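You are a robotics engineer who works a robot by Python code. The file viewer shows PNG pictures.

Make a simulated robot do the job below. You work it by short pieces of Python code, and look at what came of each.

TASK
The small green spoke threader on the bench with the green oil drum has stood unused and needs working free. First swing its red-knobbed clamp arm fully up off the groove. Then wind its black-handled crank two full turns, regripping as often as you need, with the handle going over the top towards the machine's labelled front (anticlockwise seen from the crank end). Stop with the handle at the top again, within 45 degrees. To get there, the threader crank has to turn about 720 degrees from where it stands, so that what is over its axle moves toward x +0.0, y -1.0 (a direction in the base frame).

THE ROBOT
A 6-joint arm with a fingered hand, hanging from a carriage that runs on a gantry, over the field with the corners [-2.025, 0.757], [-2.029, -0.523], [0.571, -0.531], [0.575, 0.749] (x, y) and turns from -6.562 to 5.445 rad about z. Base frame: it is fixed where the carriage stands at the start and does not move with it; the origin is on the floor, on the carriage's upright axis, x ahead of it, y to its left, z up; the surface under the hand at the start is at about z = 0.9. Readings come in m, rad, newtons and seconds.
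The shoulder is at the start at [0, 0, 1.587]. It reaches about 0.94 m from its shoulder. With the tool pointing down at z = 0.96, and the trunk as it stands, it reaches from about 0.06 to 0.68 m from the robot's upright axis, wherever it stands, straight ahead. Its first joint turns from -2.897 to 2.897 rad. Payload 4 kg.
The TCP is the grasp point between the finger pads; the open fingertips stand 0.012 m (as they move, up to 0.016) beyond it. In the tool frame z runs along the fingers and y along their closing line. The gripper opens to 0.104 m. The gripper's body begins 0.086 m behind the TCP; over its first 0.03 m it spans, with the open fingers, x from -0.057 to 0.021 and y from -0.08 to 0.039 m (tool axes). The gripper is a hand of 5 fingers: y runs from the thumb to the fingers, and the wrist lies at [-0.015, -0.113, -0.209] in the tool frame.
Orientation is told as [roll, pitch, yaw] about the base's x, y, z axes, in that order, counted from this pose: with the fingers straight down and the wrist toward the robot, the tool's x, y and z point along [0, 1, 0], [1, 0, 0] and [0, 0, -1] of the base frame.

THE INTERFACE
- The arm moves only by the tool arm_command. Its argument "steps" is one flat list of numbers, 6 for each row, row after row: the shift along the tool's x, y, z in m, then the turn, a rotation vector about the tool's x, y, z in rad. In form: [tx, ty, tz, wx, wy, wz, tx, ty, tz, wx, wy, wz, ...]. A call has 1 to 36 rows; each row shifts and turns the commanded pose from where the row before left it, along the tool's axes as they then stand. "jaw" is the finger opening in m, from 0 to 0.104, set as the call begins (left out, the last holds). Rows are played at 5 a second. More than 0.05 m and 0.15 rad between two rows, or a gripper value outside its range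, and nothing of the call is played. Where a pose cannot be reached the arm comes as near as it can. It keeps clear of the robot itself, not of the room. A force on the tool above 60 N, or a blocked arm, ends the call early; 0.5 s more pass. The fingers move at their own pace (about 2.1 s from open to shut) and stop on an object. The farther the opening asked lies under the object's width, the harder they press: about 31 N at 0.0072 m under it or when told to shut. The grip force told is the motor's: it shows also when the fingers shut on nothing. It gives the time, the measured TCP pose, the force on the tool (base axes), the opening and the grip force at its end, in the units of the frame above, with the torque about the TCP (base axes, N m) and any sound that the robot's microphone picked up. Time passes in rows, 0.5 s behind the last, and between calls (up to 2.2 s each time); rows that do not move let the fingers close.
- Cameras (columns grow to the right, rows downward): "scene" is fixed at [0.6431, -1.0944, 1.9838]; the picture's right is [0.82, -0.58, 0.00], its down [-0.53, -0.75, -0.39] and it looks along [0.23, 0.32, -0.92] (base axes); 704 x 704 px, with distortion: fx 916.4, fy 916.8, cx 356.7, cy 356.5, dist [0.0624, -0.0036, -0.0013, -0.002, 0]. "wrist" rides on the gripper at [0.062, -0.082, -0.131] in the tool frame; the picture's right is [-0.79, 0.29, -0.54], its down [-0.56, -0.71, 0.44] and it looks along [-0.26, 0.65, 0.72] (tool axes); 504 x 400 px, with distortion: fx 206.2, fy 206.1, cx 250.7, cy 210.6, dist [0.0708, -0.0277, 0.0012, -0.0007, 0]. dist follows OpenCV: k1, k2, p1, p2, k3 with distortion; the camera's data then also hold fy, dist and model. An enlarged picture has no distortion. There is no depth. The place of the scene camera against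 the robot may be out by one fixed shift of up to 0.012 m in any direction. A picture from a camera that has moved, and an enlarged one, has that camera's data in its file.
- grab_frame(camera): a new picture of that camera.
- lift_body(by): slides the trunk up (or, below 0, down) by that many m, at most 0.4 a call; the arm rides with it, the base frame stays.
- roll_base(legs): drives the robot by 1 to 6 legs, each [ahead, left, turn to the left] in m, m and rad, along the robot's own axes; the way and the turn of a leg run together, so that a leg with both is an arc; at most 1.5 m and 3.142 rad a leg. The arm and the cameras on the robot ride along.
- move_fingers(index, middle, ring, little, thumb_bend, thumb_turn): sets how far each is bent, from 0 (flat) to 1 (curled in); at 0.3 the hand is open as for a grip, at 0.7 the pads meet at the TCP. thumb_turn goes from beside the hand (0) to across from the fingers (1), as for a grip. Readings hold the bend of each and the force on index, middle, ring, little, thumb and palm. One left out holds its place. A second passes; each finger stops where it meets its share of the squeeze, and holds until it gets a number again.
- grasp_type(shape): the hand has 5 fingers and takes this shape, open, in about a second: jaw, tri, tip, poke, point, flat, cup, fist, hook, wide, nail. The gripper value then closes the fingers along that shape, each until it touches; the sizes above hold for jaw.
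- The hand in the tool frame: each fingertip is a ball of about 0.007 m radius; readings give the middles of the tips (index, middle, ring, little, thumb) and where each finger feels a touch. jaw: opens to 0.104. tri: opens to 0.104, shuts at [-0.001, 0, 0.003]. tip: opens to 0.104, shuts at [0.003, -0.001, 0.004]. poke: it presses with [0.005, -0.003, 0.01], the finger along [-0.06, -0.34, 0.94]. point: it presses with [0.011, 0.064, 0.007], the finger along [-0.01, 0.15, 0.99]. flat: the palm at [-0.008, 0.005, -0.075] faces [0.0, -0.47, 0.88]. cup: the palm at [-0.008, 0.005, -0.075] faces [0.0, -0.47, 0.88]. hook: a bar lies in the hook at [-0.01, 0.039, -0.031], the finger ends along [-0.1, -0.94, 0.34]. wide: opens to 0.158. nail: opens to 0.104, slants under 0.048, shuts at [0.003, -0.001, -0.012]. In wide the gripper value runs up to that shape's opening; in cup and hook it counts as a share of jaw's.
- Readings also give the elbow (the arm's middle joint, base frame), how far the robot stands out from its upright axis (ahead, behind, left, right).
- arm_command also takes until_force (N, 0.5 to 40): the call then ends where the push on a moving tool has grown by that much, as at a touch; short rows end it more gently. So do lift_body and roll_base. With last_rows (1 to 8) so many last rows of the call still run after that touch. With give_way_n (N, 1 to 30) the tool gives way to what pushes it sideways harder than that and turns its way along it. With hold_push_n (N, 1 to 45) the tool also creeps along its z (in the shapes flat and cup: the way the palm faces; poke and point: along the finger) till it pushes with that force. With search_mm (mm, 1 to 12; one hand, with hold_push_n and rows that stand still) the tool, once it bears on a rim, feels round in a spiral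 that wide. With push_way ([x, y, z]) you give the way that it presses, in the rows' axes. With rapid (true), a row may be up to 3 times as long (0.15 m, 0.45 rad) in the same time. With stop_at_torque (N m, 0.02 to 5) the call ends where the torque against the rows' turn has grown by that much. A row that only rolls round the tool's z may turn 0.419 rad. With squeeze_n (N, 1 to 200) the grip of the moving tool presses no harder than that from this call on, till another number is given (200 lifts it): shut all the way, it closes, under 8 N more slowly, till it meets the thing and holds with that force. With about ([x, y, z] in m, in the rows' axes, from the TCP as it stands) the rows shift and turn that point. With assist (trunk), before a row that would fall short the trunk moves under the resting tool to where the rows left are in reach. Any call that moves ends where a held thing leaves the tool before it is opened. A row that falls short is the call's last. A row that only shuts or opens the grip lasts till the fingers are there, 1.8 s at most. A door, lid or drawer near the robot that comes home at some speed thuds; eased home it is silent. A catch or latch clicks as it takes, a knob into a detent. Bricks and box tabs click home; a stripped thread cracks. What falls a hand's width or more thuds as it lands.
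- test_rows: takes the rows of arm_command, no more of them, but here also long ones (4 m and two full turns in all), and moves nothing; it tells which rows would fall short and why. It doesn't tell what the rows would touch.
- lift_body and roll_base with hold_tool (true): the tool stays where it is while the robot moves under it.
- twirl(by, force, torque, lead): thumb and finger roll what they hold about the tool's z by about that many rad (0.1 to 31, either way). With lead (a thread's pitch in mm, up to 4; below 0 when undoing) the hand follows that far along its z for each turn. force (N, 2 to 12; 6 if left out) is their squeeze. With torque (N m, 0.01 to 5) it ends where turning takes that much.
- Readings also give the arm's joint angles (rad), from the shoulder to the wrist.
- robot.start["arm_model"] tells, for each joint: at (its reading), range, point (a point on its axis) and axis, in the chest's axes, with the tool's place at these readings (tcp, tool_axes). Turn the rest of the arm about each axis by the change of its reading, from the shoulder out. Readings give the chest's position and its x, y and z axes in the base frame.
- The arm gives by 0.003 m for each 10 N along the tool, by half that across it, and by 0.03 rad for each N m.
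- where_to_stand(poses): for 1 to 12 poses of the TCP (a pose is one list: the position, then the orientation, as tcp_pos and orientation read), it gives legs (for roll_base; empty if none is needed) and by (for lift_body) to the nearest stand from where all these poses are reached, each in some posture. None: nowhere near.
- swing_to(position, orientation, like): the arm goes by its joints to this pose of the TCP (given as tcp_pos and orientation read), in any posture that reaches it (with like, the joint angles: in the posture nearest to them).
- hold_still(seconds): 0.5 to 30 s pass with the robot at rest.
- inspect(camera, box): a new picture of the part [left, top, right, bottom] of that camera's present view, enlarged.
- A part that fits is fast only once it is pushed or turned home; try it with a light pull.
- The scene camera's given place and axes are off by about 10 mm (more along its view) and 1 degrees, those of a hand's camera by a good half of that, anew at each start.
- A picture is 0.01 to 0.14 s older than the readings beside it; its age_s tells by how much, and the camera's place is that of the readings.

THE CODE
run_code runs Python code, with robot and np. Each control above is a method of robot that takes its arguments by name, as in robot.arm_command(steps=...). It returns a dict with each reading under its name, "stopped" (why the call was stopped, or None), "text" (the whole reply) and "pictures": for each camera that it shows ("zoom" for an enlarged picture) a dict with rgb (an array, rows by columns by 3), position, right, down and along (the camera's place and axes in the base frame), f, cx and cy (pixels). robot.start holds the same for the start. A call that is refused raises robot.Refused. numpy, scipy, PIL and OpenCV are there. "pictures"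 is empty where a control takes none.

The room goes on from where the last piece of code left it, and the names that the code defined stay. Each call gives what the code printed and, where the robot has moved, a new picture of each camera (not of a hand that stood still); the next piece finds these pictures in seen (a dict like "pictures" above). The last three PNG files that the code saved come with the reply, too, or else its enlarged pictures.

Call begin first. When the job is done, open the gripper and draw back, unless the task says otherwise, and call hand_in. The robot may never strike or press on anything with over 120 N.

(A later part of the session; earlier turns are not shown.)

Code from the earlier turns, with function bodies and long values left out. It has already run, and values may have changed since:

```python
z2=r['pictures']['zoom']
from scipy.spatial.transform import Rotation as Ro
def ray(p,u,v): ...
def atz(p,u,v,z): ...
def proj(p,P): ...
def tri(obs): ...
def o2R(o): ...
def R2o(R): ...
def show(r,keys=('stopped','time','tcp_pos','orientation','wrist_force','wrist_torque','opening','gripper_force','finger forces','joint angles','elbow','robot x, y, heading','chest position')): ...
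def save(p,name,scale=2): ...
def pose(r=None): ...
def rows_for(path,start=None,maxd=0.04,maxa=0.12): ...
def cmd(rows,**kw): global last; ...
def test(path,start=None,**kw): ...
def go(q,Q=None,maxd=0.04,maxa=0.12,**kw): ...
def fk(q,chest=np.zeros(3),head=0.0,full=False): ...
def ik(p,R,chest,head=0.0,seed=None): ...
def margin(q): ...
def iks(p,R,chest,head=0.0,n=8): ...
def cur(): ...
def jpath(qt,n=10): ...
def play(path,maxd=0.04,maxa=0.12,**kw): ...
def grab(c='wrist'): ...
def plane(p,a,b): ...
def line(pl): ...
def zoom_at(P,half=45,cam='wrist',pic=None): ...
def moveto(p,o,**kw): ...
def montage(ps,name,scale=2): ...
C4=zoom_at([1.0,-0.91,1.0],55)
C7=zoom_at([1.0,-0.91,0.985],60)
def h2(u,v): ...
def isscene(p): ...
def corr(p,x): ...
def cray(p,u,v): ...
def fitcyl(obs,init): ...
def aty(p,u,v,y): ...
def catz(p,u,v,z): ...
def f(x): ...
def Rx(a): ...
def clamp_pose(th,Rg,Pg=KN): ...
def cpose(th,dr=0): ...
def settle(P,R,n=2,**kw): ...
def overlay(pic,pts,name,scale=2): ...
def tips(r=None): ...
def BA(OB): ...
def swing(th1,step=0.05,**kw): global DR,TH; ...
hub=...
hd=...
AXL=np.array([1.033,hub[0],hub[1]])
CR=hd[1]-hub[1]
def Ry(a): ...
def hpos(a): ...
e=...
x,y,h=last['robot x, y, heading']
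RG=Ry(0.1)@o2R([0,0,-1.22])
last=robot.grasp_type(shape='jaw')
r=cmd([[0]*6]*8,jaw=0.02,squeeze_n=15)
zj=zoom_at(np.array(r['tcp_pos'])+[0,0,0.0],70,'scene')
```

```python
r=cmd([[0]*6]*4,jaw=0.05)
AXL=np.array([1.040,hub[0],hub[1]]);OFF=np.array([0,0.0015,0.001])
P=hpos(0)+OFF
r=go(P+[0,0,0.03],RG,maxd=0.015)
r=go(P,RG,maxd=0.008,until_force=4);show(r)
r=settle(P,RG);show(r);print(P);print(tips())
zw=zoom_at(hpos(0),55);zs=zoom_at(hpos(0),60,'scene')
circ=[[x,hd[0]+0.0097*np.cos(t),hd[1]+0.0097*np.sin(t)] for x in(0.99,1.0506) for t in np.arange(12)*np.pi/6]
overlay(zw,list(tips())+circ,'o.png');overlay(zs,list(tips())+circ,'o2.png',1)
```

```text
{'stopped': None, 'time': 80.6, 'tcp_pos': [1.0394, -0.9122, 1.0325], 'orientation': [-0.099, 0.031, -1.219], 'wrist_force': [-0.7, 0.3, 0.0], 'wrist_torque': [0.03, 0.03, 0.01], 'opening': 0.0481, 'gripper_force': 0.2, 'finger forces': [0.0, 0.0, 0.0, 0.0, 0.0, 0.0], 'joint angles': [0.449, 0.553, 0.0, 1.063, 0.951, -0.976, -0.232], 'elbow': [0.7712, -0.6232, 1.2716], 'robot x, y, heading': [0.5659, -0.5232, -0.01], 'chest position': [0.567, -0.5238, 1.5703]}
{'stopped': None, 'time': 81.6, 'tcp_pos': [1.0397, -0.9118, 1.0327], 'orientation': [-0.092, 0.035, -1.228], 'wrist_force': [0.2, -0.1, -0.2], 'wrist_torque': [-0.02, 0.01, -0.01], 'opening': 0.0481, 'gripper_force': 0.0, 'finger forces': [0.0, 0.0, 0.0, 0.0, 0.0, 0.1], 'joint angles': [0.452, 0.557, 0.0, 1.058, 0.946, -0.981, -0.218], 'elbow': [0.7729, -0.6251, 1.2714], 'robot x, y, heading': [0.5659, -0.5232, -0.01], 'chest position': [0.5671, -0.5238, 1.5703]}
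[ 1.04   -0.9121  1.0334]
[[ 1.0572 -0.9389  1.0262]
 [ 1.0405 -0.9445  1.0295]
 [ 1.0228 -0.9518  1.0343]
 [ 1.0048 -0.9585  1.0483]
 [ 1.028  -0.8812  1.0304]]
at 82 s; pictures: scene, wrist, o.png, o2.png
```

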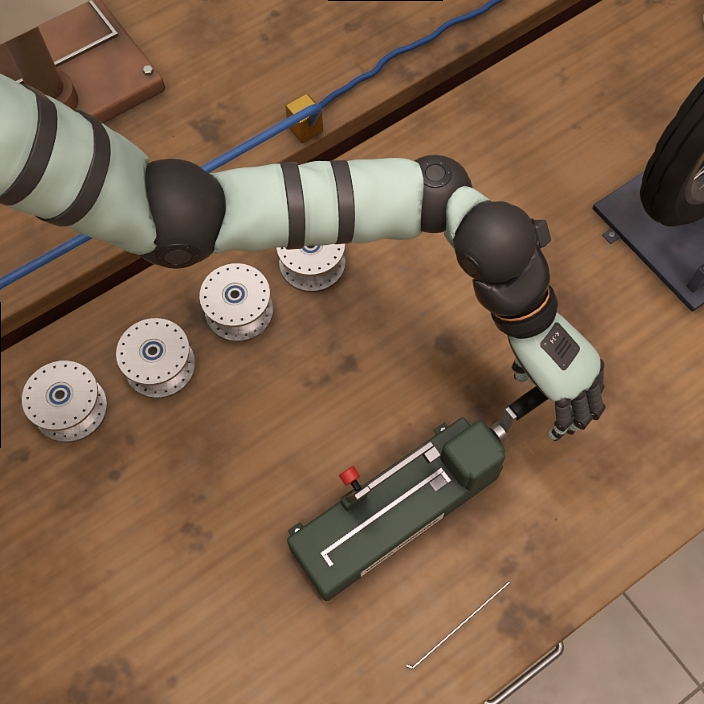

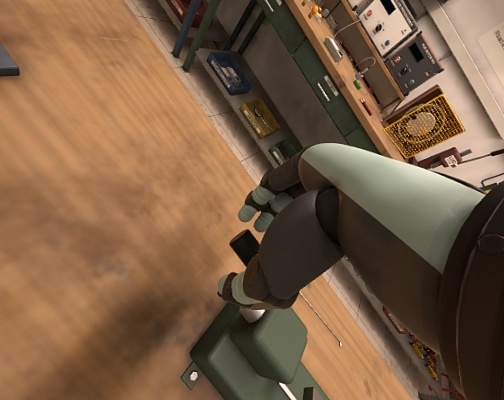

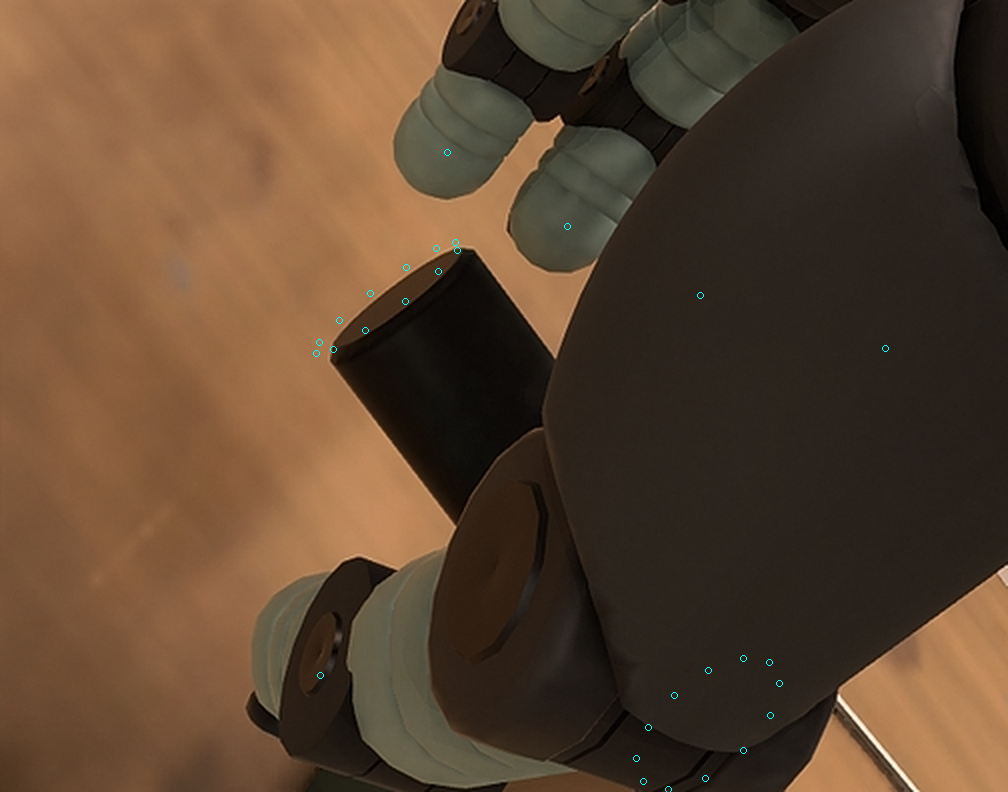

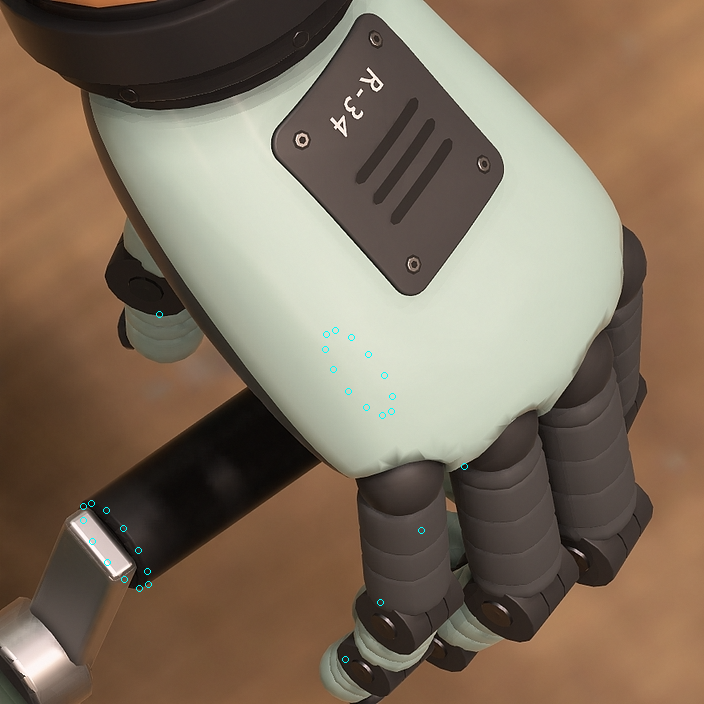

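```python
def touches(r=None):
    r=r or last;p,R=pose(r)
    return [None if t is None else (p+R@np.array(t)).round(4) for t in (r.get('touch') or [None]*5)]
last=robot.move_fingers(index=0.42,little=0.45,middle=0.6,ring=0.62,thumb_bend=0.6);show(last);print(tips())
last=robot.move_fingers(middle=0.8,ring=0.8,thumb_bend=0.8);show(last)
last=robot.hold_still(seconds=1);print(last['text']);print(tips());print(touches())
zw=zoom_at(hpos(0),55);zs=zoom_at(hpos(0),60,'scene');save(zw,'o.png');save(zs,'o2.png',1)
```

```text
{'stopped': None, 'time': 82.6, 'tcp_pos': [1.0395, -0.9117, 1.0326], 'orientation': [-0.093, 0.035, -1.228], 'wrist_force': [0.2, 0.1, -0.6], 'wrist_torque': [0.02, 0.0, 0.03], 'opening': 0.0498, 'gripper_force': 0.1, 'finger forces': [0.0, 0.1, 0.1, 0.0, 0.1, 0.1], 'joint angles': [0.452, 0.557, 0.0, 1.058, 0.946, -0.981, -0.22], 'elbow': [0.7729, -0.6251, 1.2714], 'robot x, y, heading': [0.5659, -0.5232, -0.01], 'chest position': [0.5671, -0.5238, 1.5703]}
[[ 1.0612 -0.9486  1.0265]
 [ 1.0366 -0.9338  1.0288]
 [ 1.0199 -0.9379  1.0353]
 [ 1.0046 -0.9584  1.0483]
 [ 1.0332 -0.8922  1.0298]]
{'stopped': None, 'time': 83.5, 'tcp_pos': [1.037, -0.9104, 1.0312], 'orientation': [-0.092, 0.038, -1.223], 'wrist_force': [-1.0, 2.2, 0.4], 'wrist_torque': [0.04, -0.04, 0.17], 'opening': 0.0388, 'gripper_force': 10.1, 'finger forces': [0.0, 4.7, 4.6, 0.1, 10.8, 0.1], 'joint angles': [0.452, 0.553, 0.0, 1.059, 0.941, -0.983, -0.218], 'elbow': [0.7749, -0.6236, 1.2696], 'robot x, y, heading': [0.5658, -0.5232, -0.01], 'chest position': [0.5668, -0.5235, 1.5703]}
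time: 84.5
tcp_pos: [1.037, -0.9105, 1.0311]
orientation: [-0.092, 0.038, -1.222]
wrist_force: [-0.9, 2.1, 0.0]
mean force: [-1.31, 2.31, 0.1]
wrist_torque: [0.03, 0.02, 0.11]
opening: 0.0388
gripper_force: 10.7
shape: fingers
bend: [0.42, 0.67, 0.71, 0.51, 0.67, 0.99]
finger forces: [0.0, 4.6, 4.6, 0.0, 10.8, 0.1]
fingertips: [[0.0084, 0.0422, 0.0039], [-0.0094, 0.0128, 0.0015], [-0.0269, 0.0091, -0.0035], [-0.0499, 0.0317, -0.0122], [0.0045, -0.011, 0.0034]]
touch: [-, [-0.0089, 0.0084, -0.001], [-0.025, 0.0032, -0.0026], -, [0.0037, -0.007, -0.0005]]
joint angles: [0.454, 0.552, 0.0, 1.061, 0.939, -0.983, -0.218]
elbow: [0.7749, -0.6236, 1.2696]
trunk travel left (down, up): [-0.521, 0.077]
robot x, y, heading: [0.5659, -0.5232, -0.01]
stands out: [0.531, 0.097, 0.095, 0.446]
chest position: [0.5668, -0.5235, 1.5703]
chest axes: [[1.0, -0.0062, -0.0003], [0.0062, 1.0, 0.0004], [0.0003, -0.0004, 1.0]]
[[ 1.0589 -0.9472  1.0248]
 [ 1.0324 -0.9257  1.03  ]
 [ 1.0153 -0.9283  1.0367]
 [ 1.0024 -0.9575  1.0466]
 [ 1.0371 -0.8986  1.0277]]
[None, array([ 1.0316, -0.9215,  1.0326]), array([ 1.015 , -0.9221,  1.0359]), None, array([ 1.0381, -0.9027,  1.0315])]
at 85 s; pictures: scene, wrist, o.png, o2.png
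```

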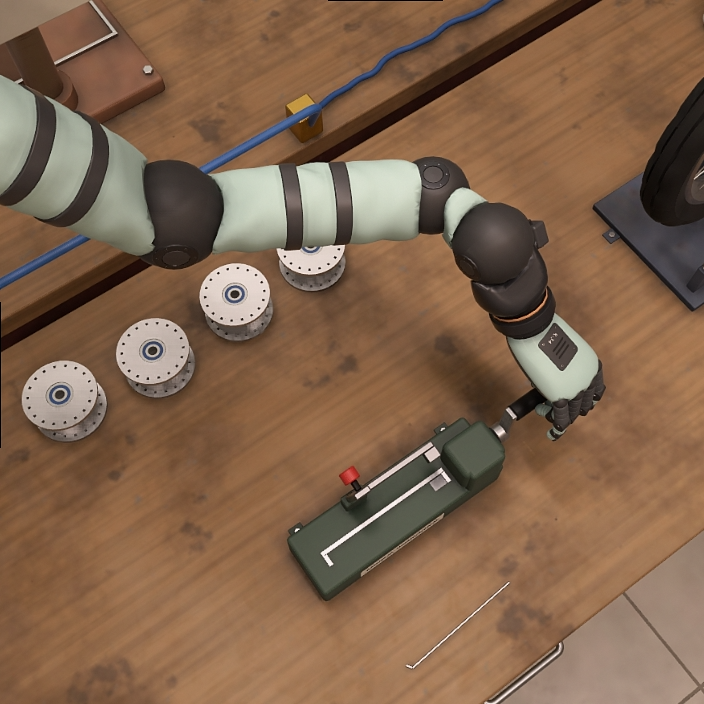

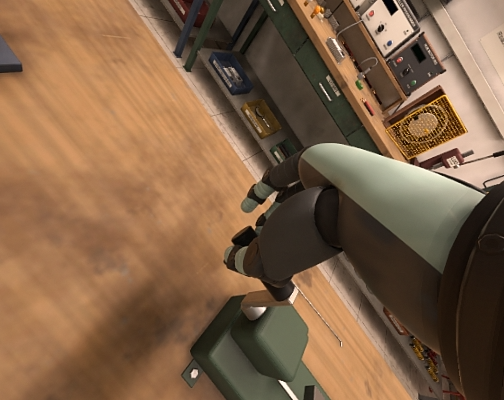

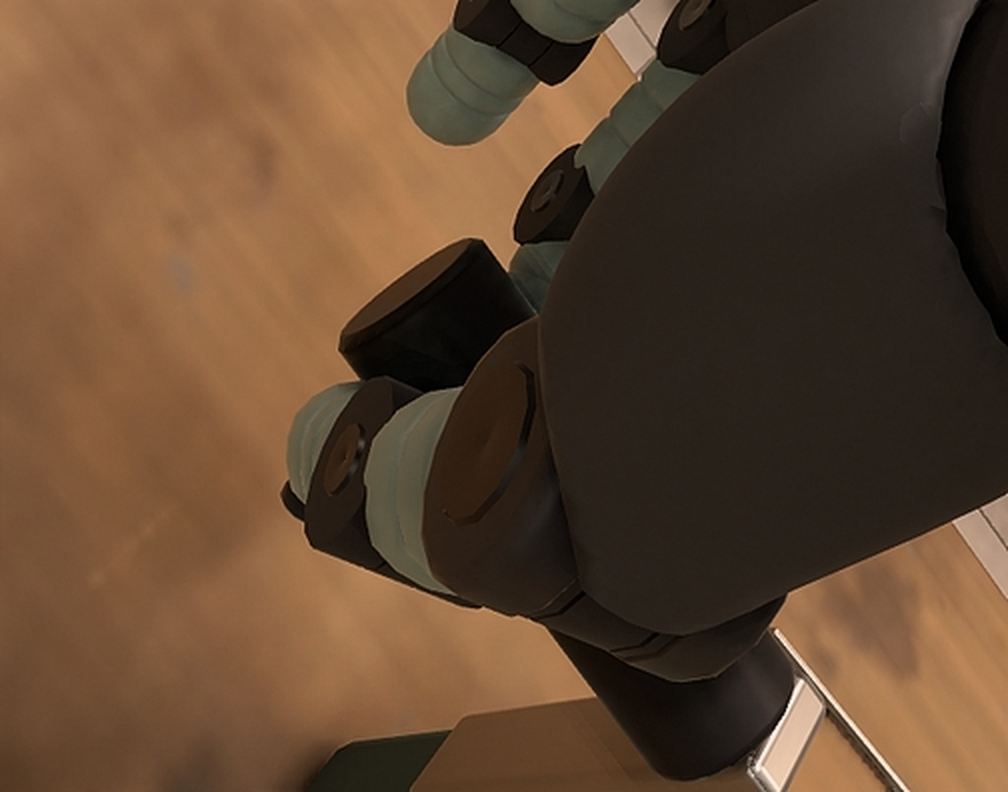

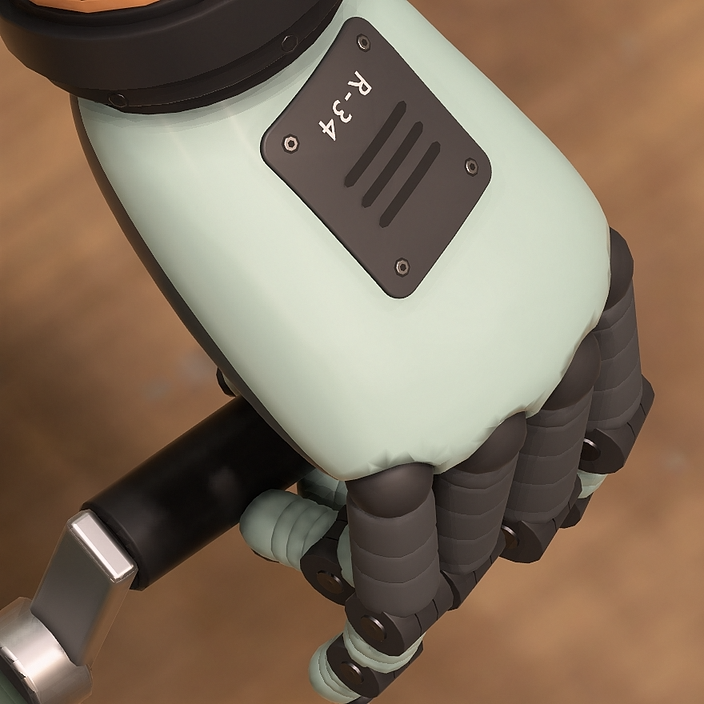

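```python
A=0.0
def hcenter(r=None):
    t=touches(r)
    if t[4] is None or t[1] is None: return None
    return (t[4]+t[1])/2
def report(r,a):
    p=np.array(r['tcp_pos'])-OFF-AXL;am=np.arctan2(-p[1],p[2]);am+=2*np.pi*np.round((a-am)/(2*np.pi))
    er=np.array([0,-np.sin(am),np.cos(am)]);et=np.array([0,-np.cos(am),-np.sin(am)]);F=np.array(r['wrist_force'])
    r['Fr']=F@er;r['Ft']=F@et;r['am']=am
    print(f"cmd {np.degrees(a):.0f} meas {np.degrees(am):.1f} r {np.hypot(p[1],p[2]):.4f} x {r['tcp_pos'][0]} Fr {F@er:.1f} Ft {F@et:.1f} Fx {F[0]} T {r['wrist_torque']}",r['stopped'] and r['stopped'][:60],r['finger forces'],r.get('touch'),r['bend'],[l for l in r['text'].split('\n') if 'sound' in l or 'hear' in l])
def crank(a1,step=0.08,dr=0.0,**kw):
    global A
    n=max(1,int(np.ceil(abs(a1-A)/step)))
    path=[(hpos(A+(a1-A)*s)+dr*s*np.array([0,-np.sin(a1),np.cos(a1)]),RG) for s in np.linspace(0,1,n+1)[1:]]
    r=cmd(rows_for(path,start=(hpos(A),RG)),**kw);A=a1
    report(r,A);return r
for a in (0.08,0.16,0.26,0.4):
    r=crank(a,until_force=14)
    if r['stopped'] or np.linalg.norm(r['wrist_force'])>14: break
zw=zoom_at(hpos(A),55);zs=zoom_at(hpos(A),60,'scene');save(zw,'o.png');save(zs,'o2.png',1)
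```

```text
cmd 5 meas 1.7 r 0.0477 x 1.0376 Fr 0.2 Ft -3.6 Fx -0.5 T [0.05, -0.03, 0.16] None [0.0, 4.0, 4.2, 0.1, 11.2, 0.0] [None, [-0.0075, 0.0074, -0.0002], [-0.0249, 0.0028, -0.0029], None, [0.0032, -0.0084, -0.002]] [0.42, 0.68, 0.71, 0.51, 0.67, 0.99] []
cmd 9 meas 7.1 r 0.0460 x 1.0385 Fr 0.0 Ft -5.3 Fx 0.7 T [0.03, -0.04, 0.12] None [0.1, 3.7, 4.2, 0.0, 11.0, 0.1] [None, [-0.0081, 0.0067, 0.0009], [-0.0252, 0.0025, -0.004], None, [0.0042, -0.007, -0.0024]] [0.42, 0.69, 0.71, 0.51, 0.67, 0.98] []
cmd 15 meas 13.1 r 0.0477 x 1.0384 Fr -1.0 Ft -7.3 Fx -0.6 T [0.08, -0.1, 0.12] None [0.1, 3.7, 4.0, 0.1, 11.5, 0.1] [None, [-0.0085, 0.0077, -0.0013], [-0.025, 0.0012, -0.004], None, [0.004, -0.007, -0.0016]] [0.42, 0.69, 0.71, 0.51, 0.67, 0.98] []
cmd 23 meas 19.4 r 0.0457 x 1.0387 Fr -1.6 Ft -6.0 Fx -1.6 T [0.04, -0.09, 0.15] None [0.1, 3.1, 3.8, 0.0, 11.1, 0.0] [None, [-0.0082, 0.006, -0.0021], [-0.0247, 0.0015, -0.0048], None, [0.0037, -0.0076, -0.0025]] [0.42, 0.7, 0.71, 0.51, 0.67, 0.98] []
at 87 s; pictures: scene, wrist, o.png, o2.png
```

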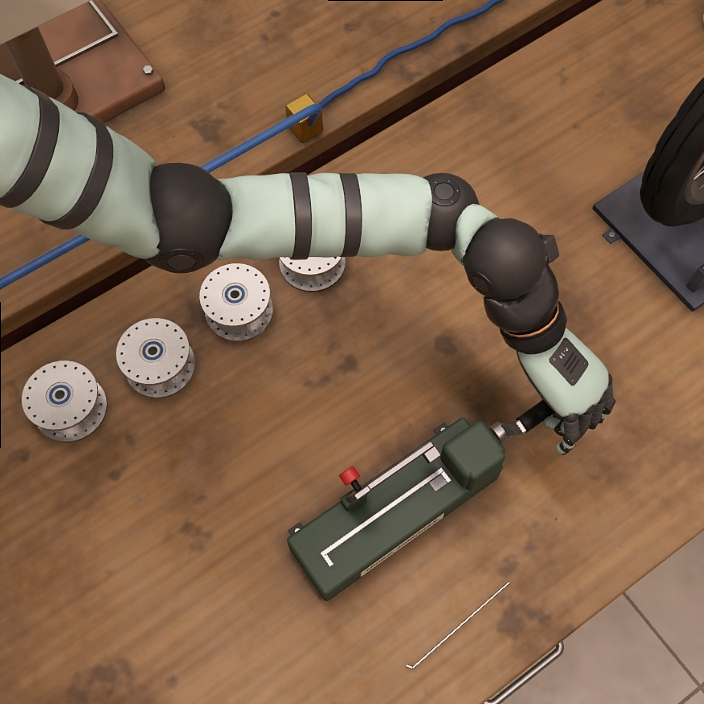

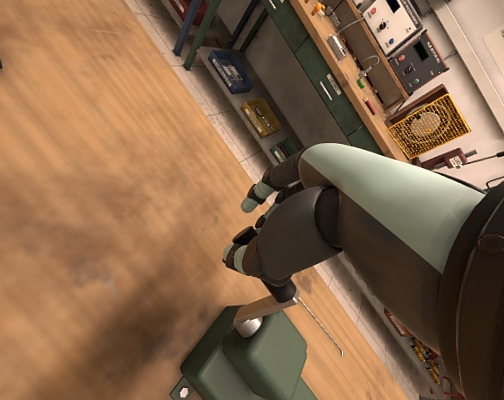

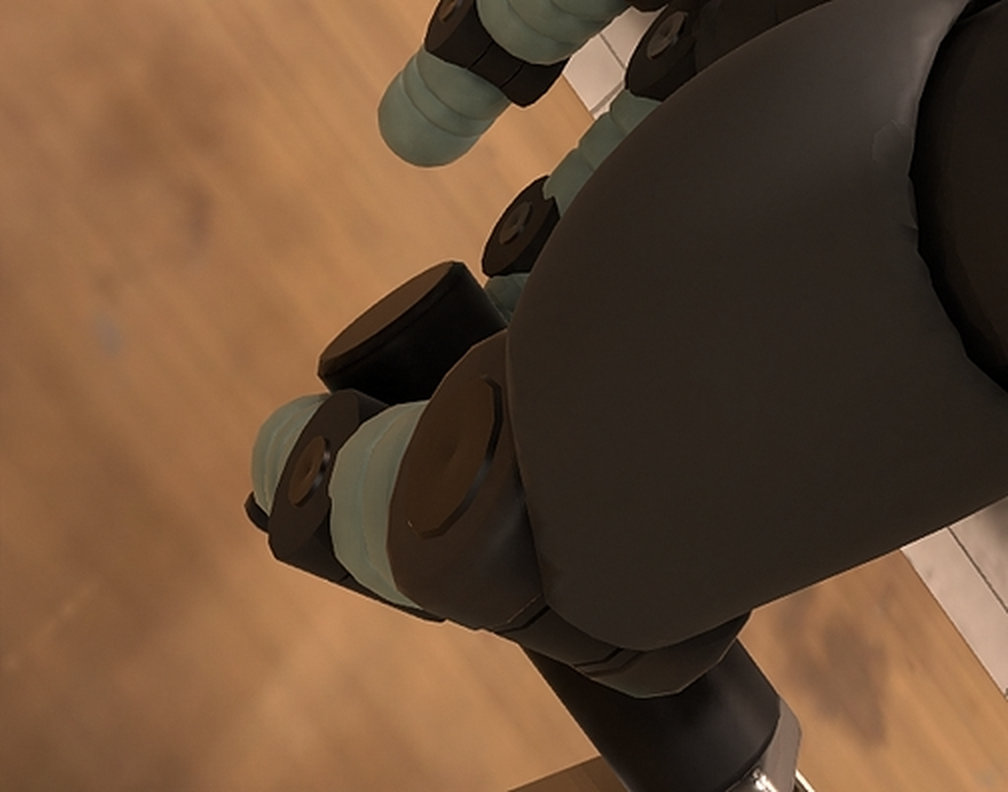

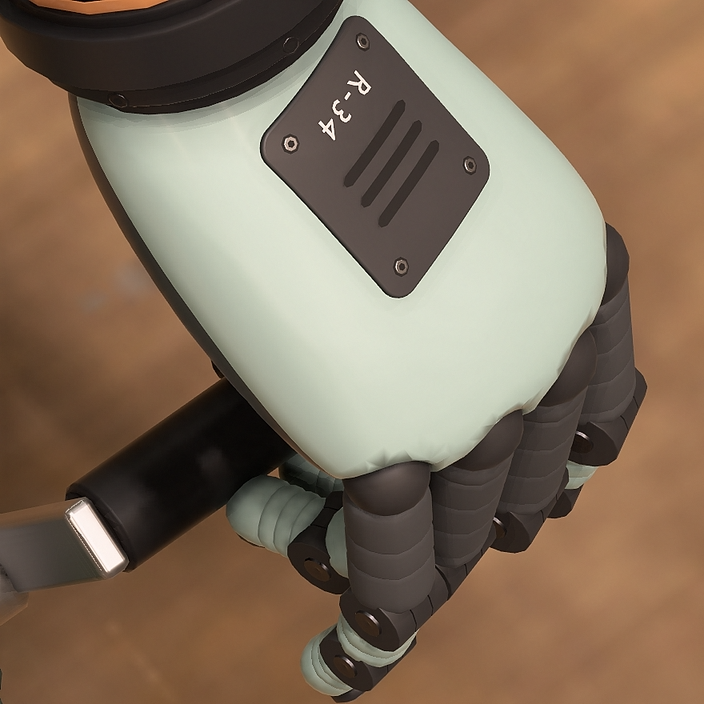

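```python
def depth(r):
    t=r.get('touch') or [None]*5
    z=[x[2] for x in (t[1],t[4]) if x is not None]
    return np.mean(z) if z else None
def run_to(atarget,da=0.17,fmax=16):
    while A<atarget-1e-6:
        dr=float(np.clip(0.0002*last.get('Fr',0),-0.001,0.001))
        r=crank(min(atarget,A+da),dr=dr)
        d=depth(r)
        if r['stopped'] or np.linalg.norm(r['wrist_force'])>fmax or d is None or d<-0.010 or d>0.005 or r['finger forces'][4]<3 or r['finger forces'][3]>1 or r['finger forces'][0]>1 or r['finger forces'][5]>1:
            print('CHECK');return False
    return True
run_to(1.25)
zw=zoom_at(hpos(A),55);zs=zoom_at(hpos(A),60,'scene');save(zw,'o.png');save(zs,'o2.png',1)
```

```text
cmd 33 meas 32.4 r 0.0450 x 1.0394 Fr -4.8 Ft -6.5 Fx 1.6 T [0.01, -0.03, 0.14] None [0.1, 2.7, 3.4, 0.0, 11.3, 0.1] [None, [-0.0092, 0.0061, -0.0032], [-0.0248, 0.0022, -0.0047], None, [0.0042, -0.0081, -0.0044]] [0.42, 0.7, 0.71, 0.51, 0.67, 0.98] []
cmd 42 meas 40.9 r 0.0440 x 1.0392 Fr -5.8 Ft -6.4 Fx 1.1 T [0.01, -0.07, 0.13] None [0.1, 2.2, 3.3, 0.0, 10.8, 0.0] [None, [-0.0087, 0.0049, -0.0045], [-0.0252, 0.001, -0.006], None, [0.0036, -0.0084, -0.0048]] [0.42, 0.71, 0.72, 0.51, 0.67, 0.98] []
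cmd 52 meas 53.3 r 0.0432 x 1.0387 Fr -5.4 Ft -3.1 Fx 1.4 T [-0.03, -0.07, 0.16] None [0.0, 2.4, 4.0, 0.0, 10.8, 0.1] [None, [-0.009, 0.0041, -0.0053], [-0.0255, 0.0012, -0.007], None, [0.0038, -0.0081, -0.0085]] [0.42, 0.71, 0.72, 0.51, 0.65, 0.98] []
cmd 62 meas 64.8 r 0.0432 x 1.0395 Fr -5.9 Ft -3.2 Fx 0.9 T [-0.09, 0.01, 0.09] None [0.0, 2.4, 3.1, 0.0, 10.9, 0.1] [None, [-0.0084, -0.0001, -0.0078], [-0.0252, -0.0014, -0.0095], None, [0.004, -0.0099, -0.0127]] [0.42, 0.73, 0.73, 0.51, 0.63, 0.98] []
CHECK
at 91 s; pictures: scene, wrist, o.png, o2.png
```

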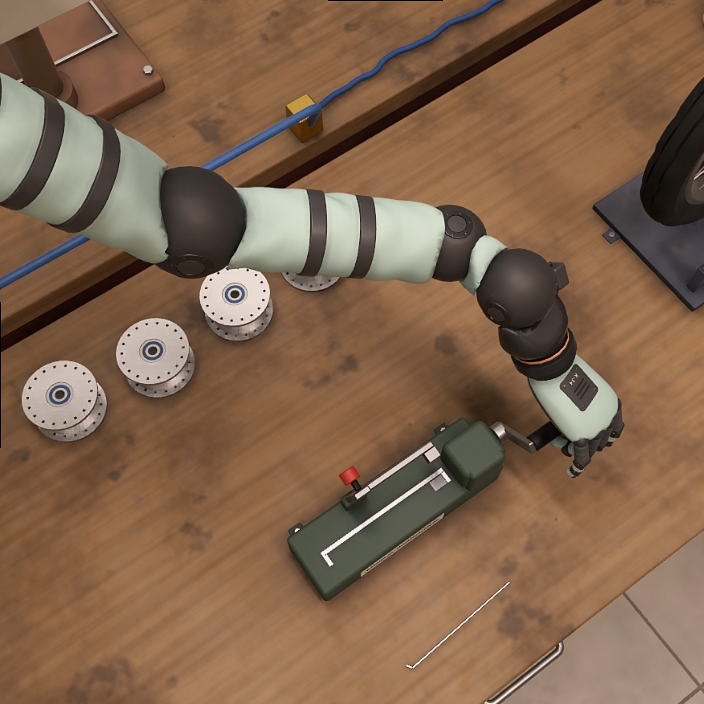

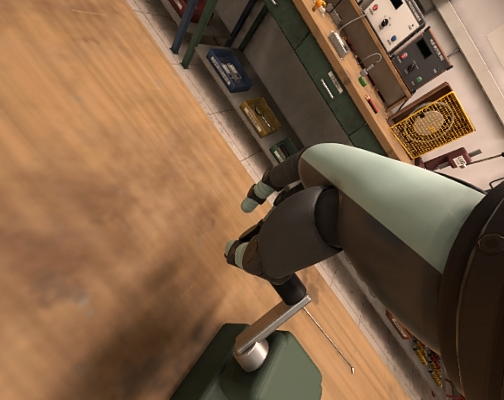

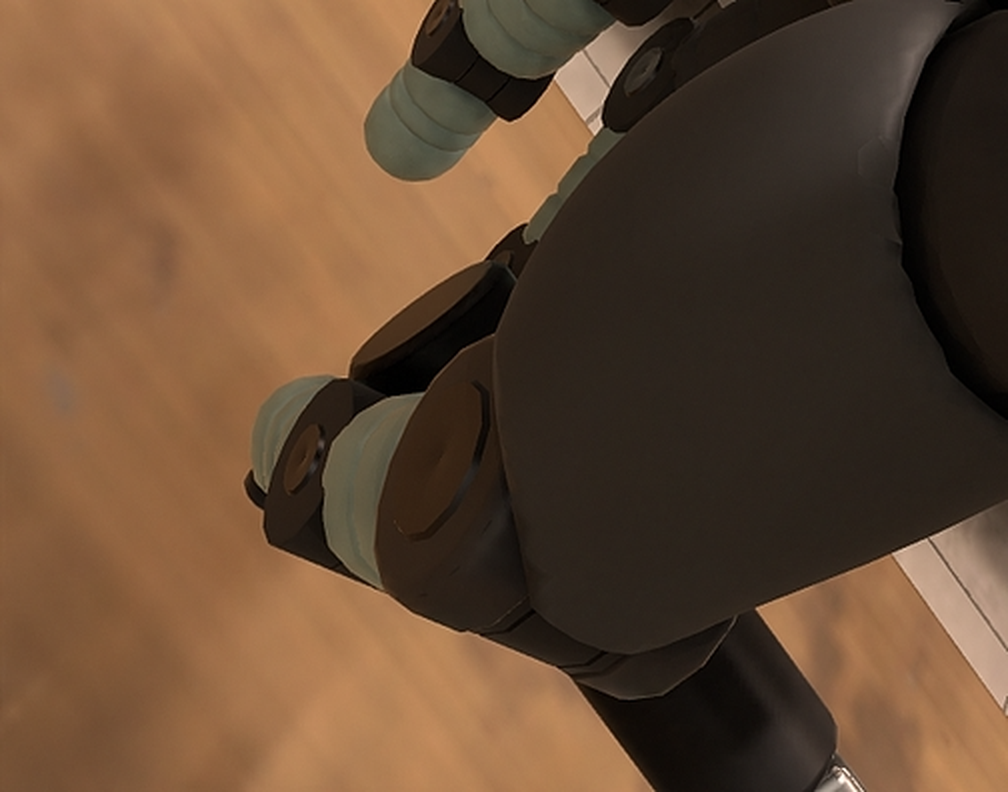

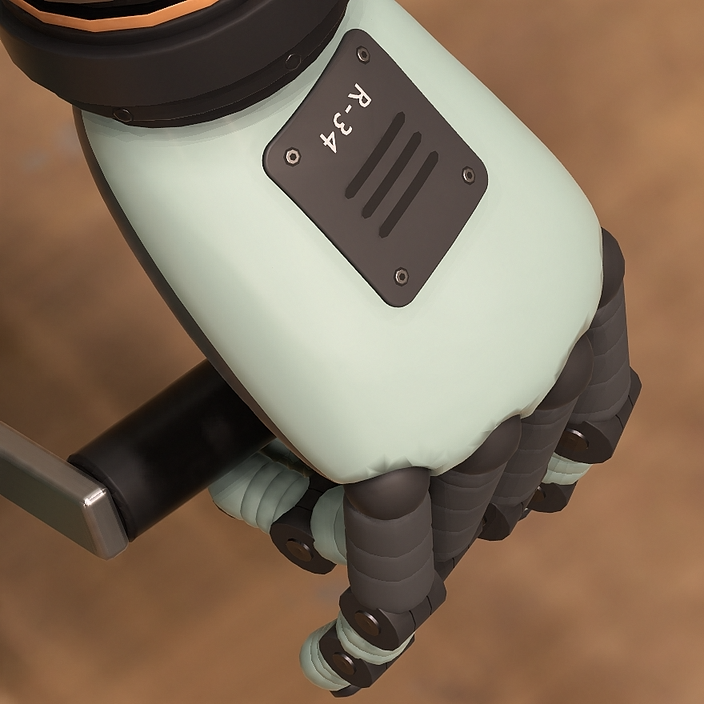

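```python
def hangle(ref,r=None):
    c_=hcenter(r)
    if c_ is None: return None,None
    v=c_-AXL;a=np.arctan2(-v[1],v[2]);a+=2*np.pi*np.round((ref-a)/(2*np.pi));return a,np.hypot(v[1],v[2])
def gpose(a,psi,d): return hpos(a)+Rx(psi)@(OFF+[0.001,0,-d]),Rx(psi)@RG
def release():
    global last
    last=robot.move_fingers(middle=0.54,ring=0.57,thumb_bend=0.53);return last
def close():
    global last
    last=robot.move_fingers(middle=0.6,ring=0.63,thumb_bend=0.6)
    last=robot.move_fingers(middle=0.8,ring=0.8,thumb_bend=0.8);return last
PS0,PS1=-0.2,0.15
q,ch,h=cur()
for psi in (PS0,PS1):
    out=[]
    for a in np.arange(8)*np.pi/4:
        qq,e=ik(*gpose(a,psi,0.004),ch,h,q);out.append(f'{margin(qq):.2f}' if e<1e-3 else 'X')
    print(psi,out)
HA,rr=hangle(A);print(np.degrees(HA),rr)
release();show(last);print(tips())
zs=zoom_at(AXL,70,'scene')
def hcirc(a): return [[x,*(hpos(a)[1:]+0.0097*np.array([np.cos(t),np.sin(t)]))] for x in(0.99,) for t in np.arange(12)*np.pi/6]
overlay(zs,hcirc(HA),'o2.png',1)
zw=zoom_at(hpos(HA),70);overlay(zw,hcirc(HA)+[np.array(c_)+[0.0606,0,0] for c_ in hcirc(HA)],'o.png')
```

```text
-0.2 ['0.46', '0.60', '0.63', '0.37', '0.43', '0.61', '0.48', '0.41']
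0.15 ['0.64', '0.82', '0.57', '0.36', '0.52', '0.78', '0.70', '0.58']
48.329166304965085 0.045126381492817544
{'stopped': None, 'time': 92.7, 'tcp_pos': [1.0405, -0.954, 1.0033], 'orientation': [-0.093, 0.037, -1.229], 'wrist_force': [1.0, -0.2, 0.7], 'wrist_torque': [-0.02, 0.03, -0.02], 'opening': 0.0579, 'gripper_force': 0.0, 'finger forces': [0.1, 0.0, 0.0, 0.0, 0.1, 0.0], 'joint angles': [0.545, 0.625, 0.0, 0.838, 0.707, -0.876, -0.037], 'elbow': [0.7808, -0.6514, 1.2894], 'robot x, y, heading': [0.5659, -0.5232, -0.01], 'chest position': [0.567, -0.5227, 1.5709]}
[[ 1.0621 -0.9909  0.9971]
 [ 1.0404 -0.9822  0.9994]
 [ 1.0227 -0.9868  1.005 ]
 [ 1.0056 -1.0007  1.0189]
 [ 1.0308 -0.9257  1.0017]]
at 93 s; pictures: scene, wrist, o2.png, o.png
```

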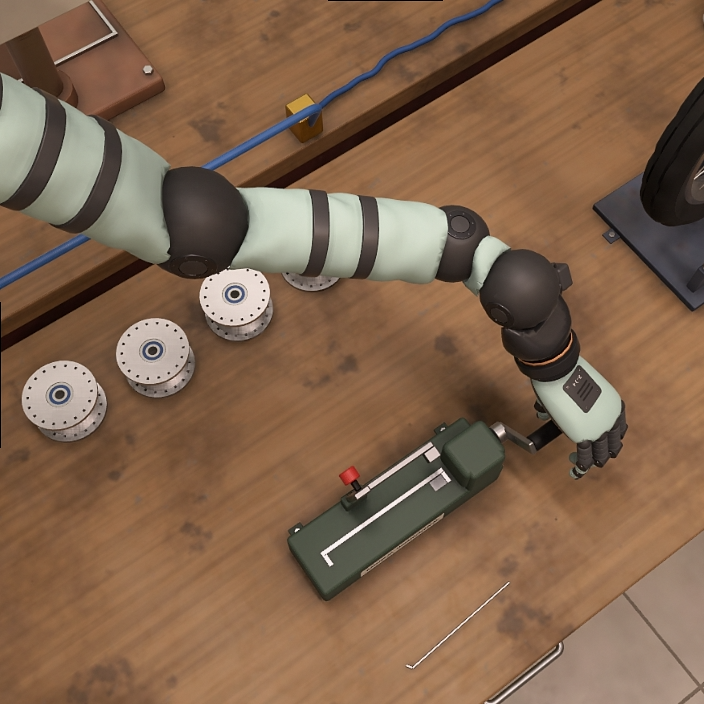

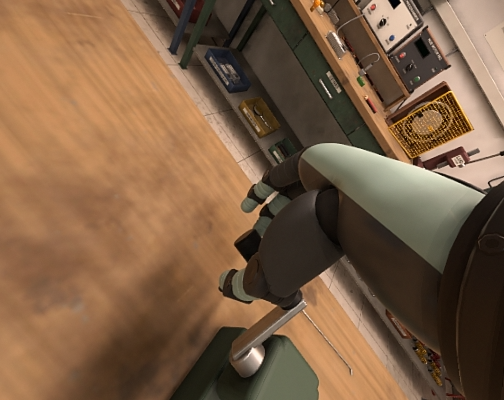

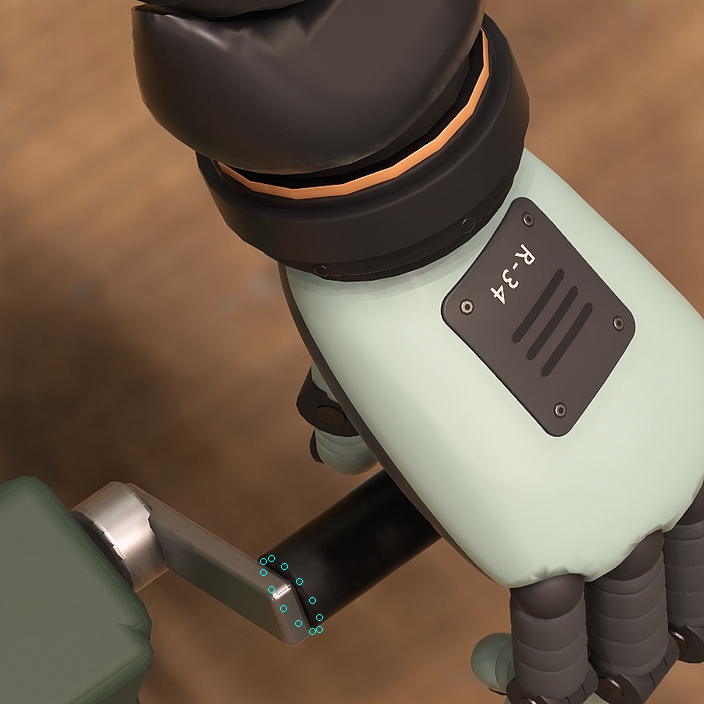

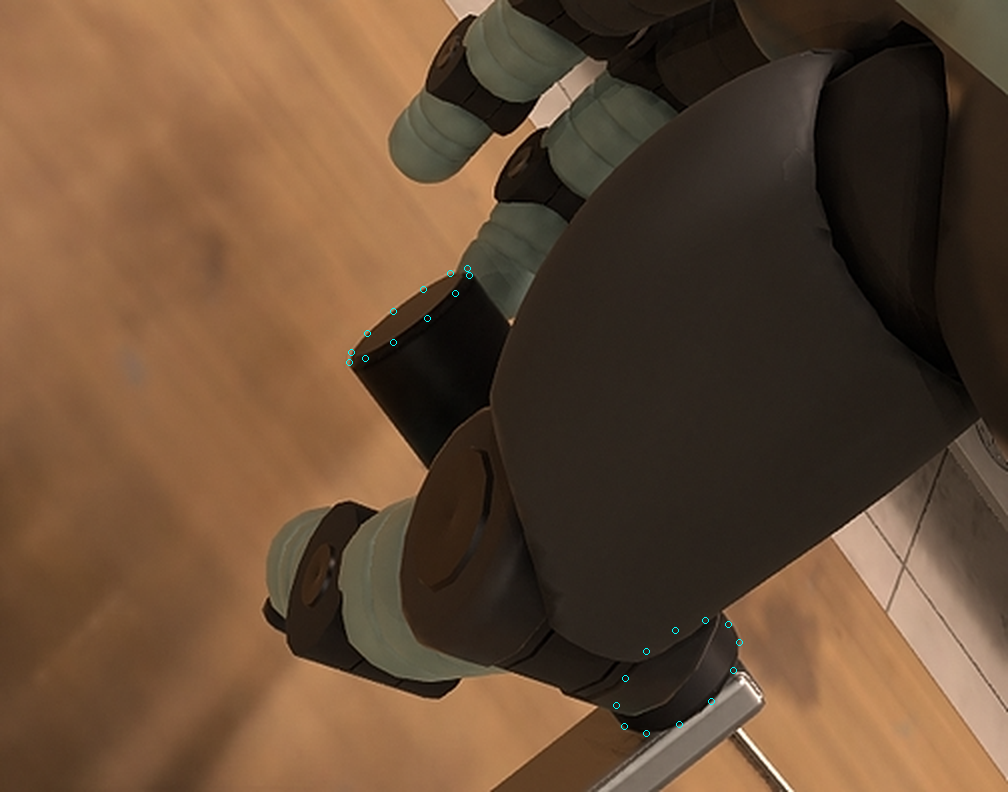

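```python
def stroke(a1,d0=None,nseg=3,fmax=16,ps=(PS0,PS1)):
    global HA,last
    a0=HA;am=(a0+a1)/2
    if d0 is None: d0=0.0015-0.0025*np.sin(am)
    P,R=gpose(a0,ps[0],d0)
    r=go(P,R,maxd=0.008,maxa=0.08,until_force=5)
    if r['stopped']: print('bump on regrip',r['stopped'],r['wrist_force'],r['finger forces']);return False
    r=settle(P,R,n=1)
    r=close()
    a,rr=hangle(a0)
    print(f'grip at {np.degrees(a0):.0f}:',None if a is None else (round(np.degrees(a),1),round(rr,4)),'depth',depth(r),r['finger forces'],r['wrist_force'])
    if a is None or abs(a-a0)>0.2: print('bad grip');return False
    lead=0.06
    walk=0.01*max(0,(a1-a0)-(ps[1]-ps[0]))*np.sin(am)
    def G_(s): return gpose(a0+(a1+lead-a0)*s,ps[0]+(ps[1]-ps[0])*s,d0+walk*s)
    for k in range(nseg):
        path=[G_(s) for s in np.linspace(k/nseg,(k+1)/nseg,5)[1:]]
        r=cmd(rows_for(path,start=G_(k/nseg)))
        ac=a0+(a1-a0)*(k+1)/nseg
        a,rr=hangle(ac);F=np.array(r['wrist_force']);d=depth(r)
        if a is None: print('lost contact',r['finger forces']);return False
        er=np.array([0,-np.sin(a),np.cos(a)]);et=np.array([0,-np.cos(a),-np.sin(a)])
        print(f"   at {np.degrees(a):.0f} (cmd {np.degrees(ac):.0f}) r {rr:.4f} Fr {F@er:.1f} Ft {F@et:.1f} Fx {F[0]} depth {d:.4f} minz {tips()[:,2].min():.3f} minx {tips()[:,0].min():.3f}",r['finger forces'],r['stopped'] or '',[l for l in r['text'].split('\n') if 'sound' in l or 'hear' in l] or '')
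        HA=a;ff=r['finger forces']
        if r['stopped'] or np.linalg.norm(F)>fmax or d<-0.013 or d>0.006 or max(ff[0],ff[3],ff[5])>1:
            print('CHECK');return False
    release();return True
def look():
    zs=zoom_at(AXL,70,'scene');overlay(zs,hcirc(HA),'o2.png',1)
    zw=zoom_at(hpos(HA),70);overlay(zw,hcirc(HA)+[np.array(c_)+[0.0606,0,0] for c_ in hcirc(HA)],'o.png')
ok=stroke(np.radians(97))
if ok: ok=stroke(np.radians(145))
look()
```

```text
grip at 48: (np.float64(47.6), np.float64(0.0504)) depth 0.00105 [0.0, 4.8, 4.6, 0.0, 11.1, 0.1] [-1.5, 2.3, 0.3]
   at 62 (cmd 65) r 0.0498 Fr -4.3 Ft -2.3 Fx -3.3 depth -0.0026 minz 0.998 minx 1.007 [0.0, 2.7, 5.8, 0.0, 12.5, 0.0]  
lost contact [0.0, 0.0, 2.8, 0.0, 10.4, 0.1]
at 98 s; pictures: scene, wrist, o2.png, o.png
```

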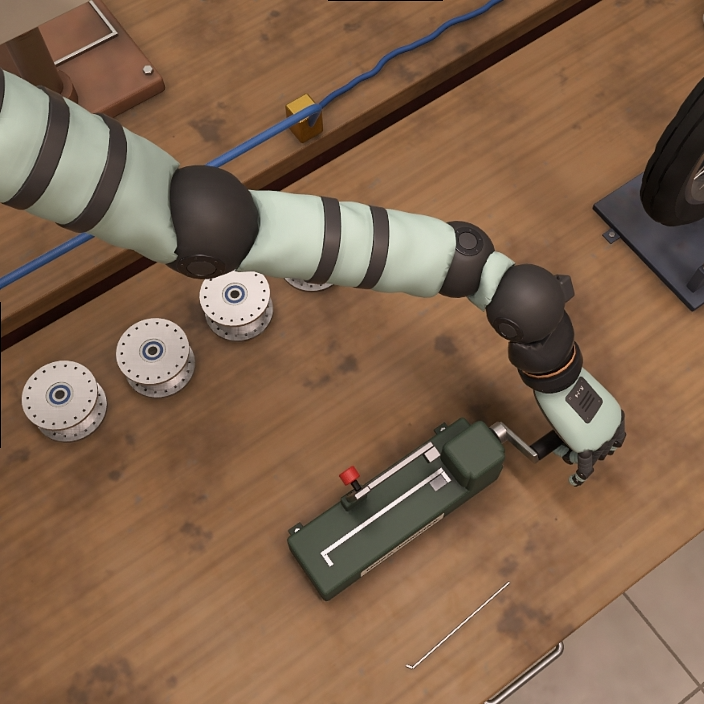

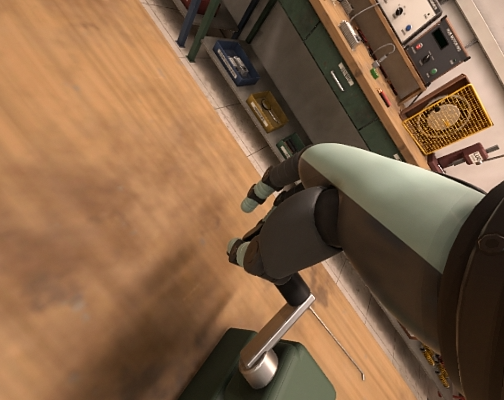

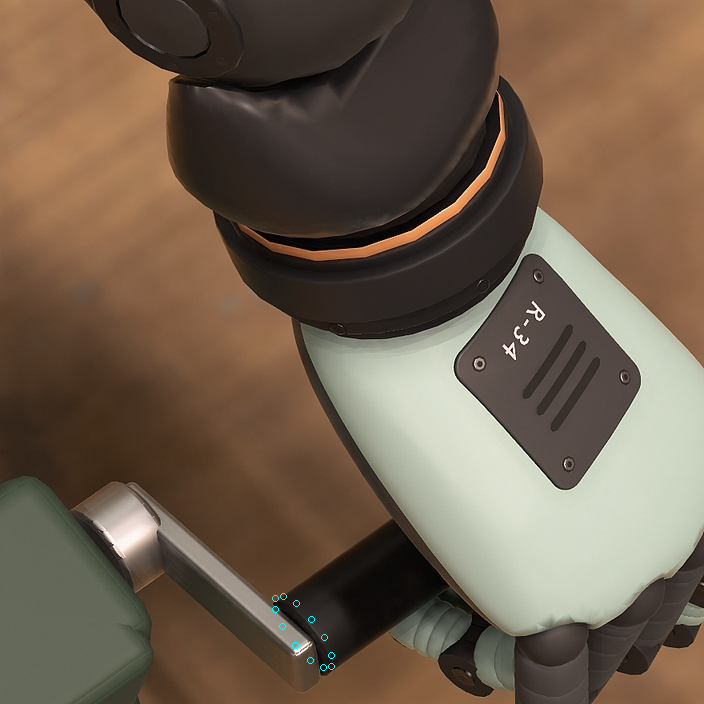

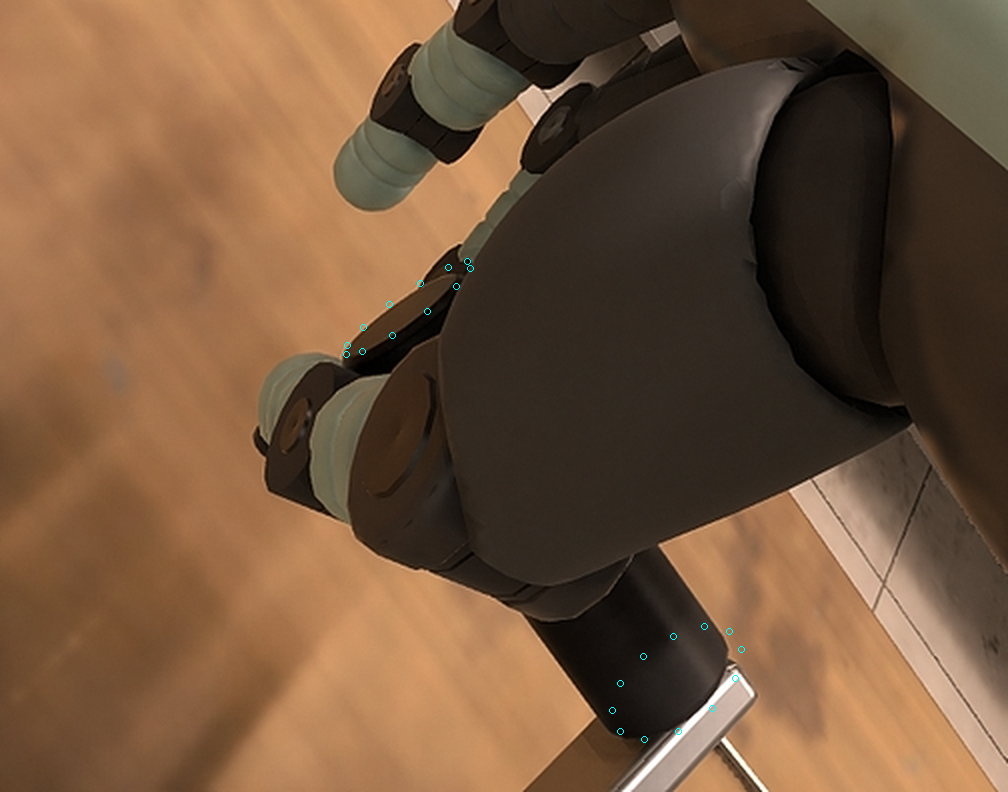

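```python
show(last);print(last['bend'],last['touch'])
release()
r=cmd([[0]*6],squeeze_n=28)
HA=np.radians(64)
def hangle(ref,r=None):
    r=r or last;t=touches(r)
    fs=[x for x in (t[1],t[2]) if x is not None]
    if t[4] is None or not fs: return None,None
    pts=np.array(fs+[t[4]])[:,1:]
    aa=ref+np.linspace(-0.6,0.6,241)
    cs=np.array([hpos(a)[1:] for a in aa])
    mid=(np.mean(fs,0)+t[4])[1:]/2 if t[1] is None else (t[1]+t[4])[1:]/2
    cost=((np.linalg.norm(cs[:,None]-pts[None],axis=2)-0.0095)**2).sum(1)+0.5*((cs-mid)**2).sum(1)
    return aa[np.argmin(cost)],np.linalg.norm(mid-AXL[1:])
def depth(r):
    t=r.get('touch') or [None]*5
    z=[x[2] for x in (t[1] or t[2],t[4]) if x is not None]
    return np.mean(z) if z else None
def close():
    global last
    last=robot.move_fingers(middle=0.61,ring=0.64,thumb_bend=0.61)
    last=robot.move_fingers(middle=0.85,ring=0.85,thumb_bend=0.8);return last
def stroke(a1,d0=None,nseg=3,fmax=18,ps=(PS0,PS1)):
    global HA,last
    a0=HA;am=(a0+a1)/2
    if d0 is None: d0=-0.0055*np.sin(am)
    P,R=gpose(a0,ps[0],d0)
    r=go(P,R,maxd=0.008,maxa=0.08,until_force=5)
    if r['stopped']: print('bump on regrip',r['stopped'],r['wrist_force'],r['finger forces']);return False
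    r=settle(P,R,n=1)
    r=close()
    a,rr=hangle(a0)
    print(f'grip at {np.degrees(a0):.0f}:',None if a is None else (float(round(np.degrees(a),1)),float(round(rr,4))),'depth',depth(r),r['finger forces'],r['wrist_force'],r['bend'])
    if a is None or abs(a-a0)>0.25: print('bad grip');return False
    lead=0.05
    walk=0.01*max(0,(a1-a0)-(ps[1]-ps[0]))*np.sin(am)
    def G_(s): return gpose(a0+(a1+lead-a0)*s,ps[0]+(ps[1]-ps[0])*s,d0+walk*s)
    for k in range(nseg):
        path=[G_(s) for s in np.linspace(k/nseg,(k+1)/nseg,5)[1:]]
        r=cmd(rows_for(path,start=G_(k/nseg)))
        ac=a0+(a1-a0)*(k+1)/nseg
        a,rr=hangle(ac);F=np.array(r['wrist_force']);d=depth(r)
        if a is None: print('lost contact',r['finger forces']);return False
        er=np.array([0,-np.sin(a),np.cos(a)]);et=np.array([0,-np.cos(a),-np.sin(a)])
        print(f"   at {np.degrees(a):.0f} (cmd {np.degrees(ac):.0f}) r {rr:.4f} Fr {F@er:.1f} Ft {F@et:.1f} Fx {F[0]} depth {d:.4f} minz {tips()[:,2].min():.3f} minx {tips()[:,0].min():.3f}",r['finger forces'],r['stopped'] or '',[l for l in r['text'].split('\n') if 'sound' in l or 'hear' in l] or '')
        HA=a;ff=r['finger forces']
        if r['stopped'] or np.linalg.norm(F)>fmax or d<-0.013 or d>0.009 or max(ff[0],ff[3],ff[5])>1:
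            print('CHECK');return False
    release();return True
ok=stroke(np.radians(105))
look()
```

```text
{'stopped': None, 'time': 98.4, 'tcp_pos': [1.041, -0.9582, 0.9839], 'orientation': [-0.088, 0.069, -1.216], 'wrist_force': [-0.6, 8.4, 0.2], 'wrist_torque': [-0.2, -0.06, 0.06], 'opening': 0.0328, 'gripper_force': 6.5, 'finger forces': [0.0, 0.0, 2.8, 0.0, 10.4, 0.1], 'joint angles': [0.572, 0.663, 0.0, 0.721, 0.611, -0.843, 0.035], 'elbow': [0.7857, -0.6658, 1.296], 'robot x, y, heading': [0.5659, -0.5231, -0.009], 'chest position': [0.567, -0.5217, 1.5705]}
[0.42, 0.73, 0.74, 0.51, 0.77, 0.99] [None, None, [-0.0255, -0.002, -0.0107], None, [0.0027, -0.0097, -0.0162]]
grip at 64: (58.6, 0.0497) depth 0.0030499999999999998 [0.0, 9.3, 8.8, 0.0, 20.7, 0.1] [-4.4, 2.3, 1.9] [0.42, 0.68, 0.72, 0.45, 0.67, 1.0]
   at 80 (cmd 78) r 0.0490 Fr -5.6 Ft -2.2 Fx -3.9 depth 0.0039 minz 0.989 minx 1.007 [0.0, 12.3, 0.1, 0.0, 17.9, 0.0]  
   at 93 (cmd 91) r 0.0462 Fr -10.7 Ft -4.4 Fx -6.9 depth 0.0055 minz 0.974 minx 1.007 [0.0, 10.9, 0.0, 0.0, 22.9, 0.0]  
   at 120 (cmd 105) r 0.0465 Fr -16.2 Ft -2.5 Fx -7.0 depth 0.0077 minz 0.957 minx 1.008 [0.0, 8.2, 0.0, 0.0, 23.6, 0.0]
at 109 s; pictures: scene, wrist, o2.png, o.png
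```

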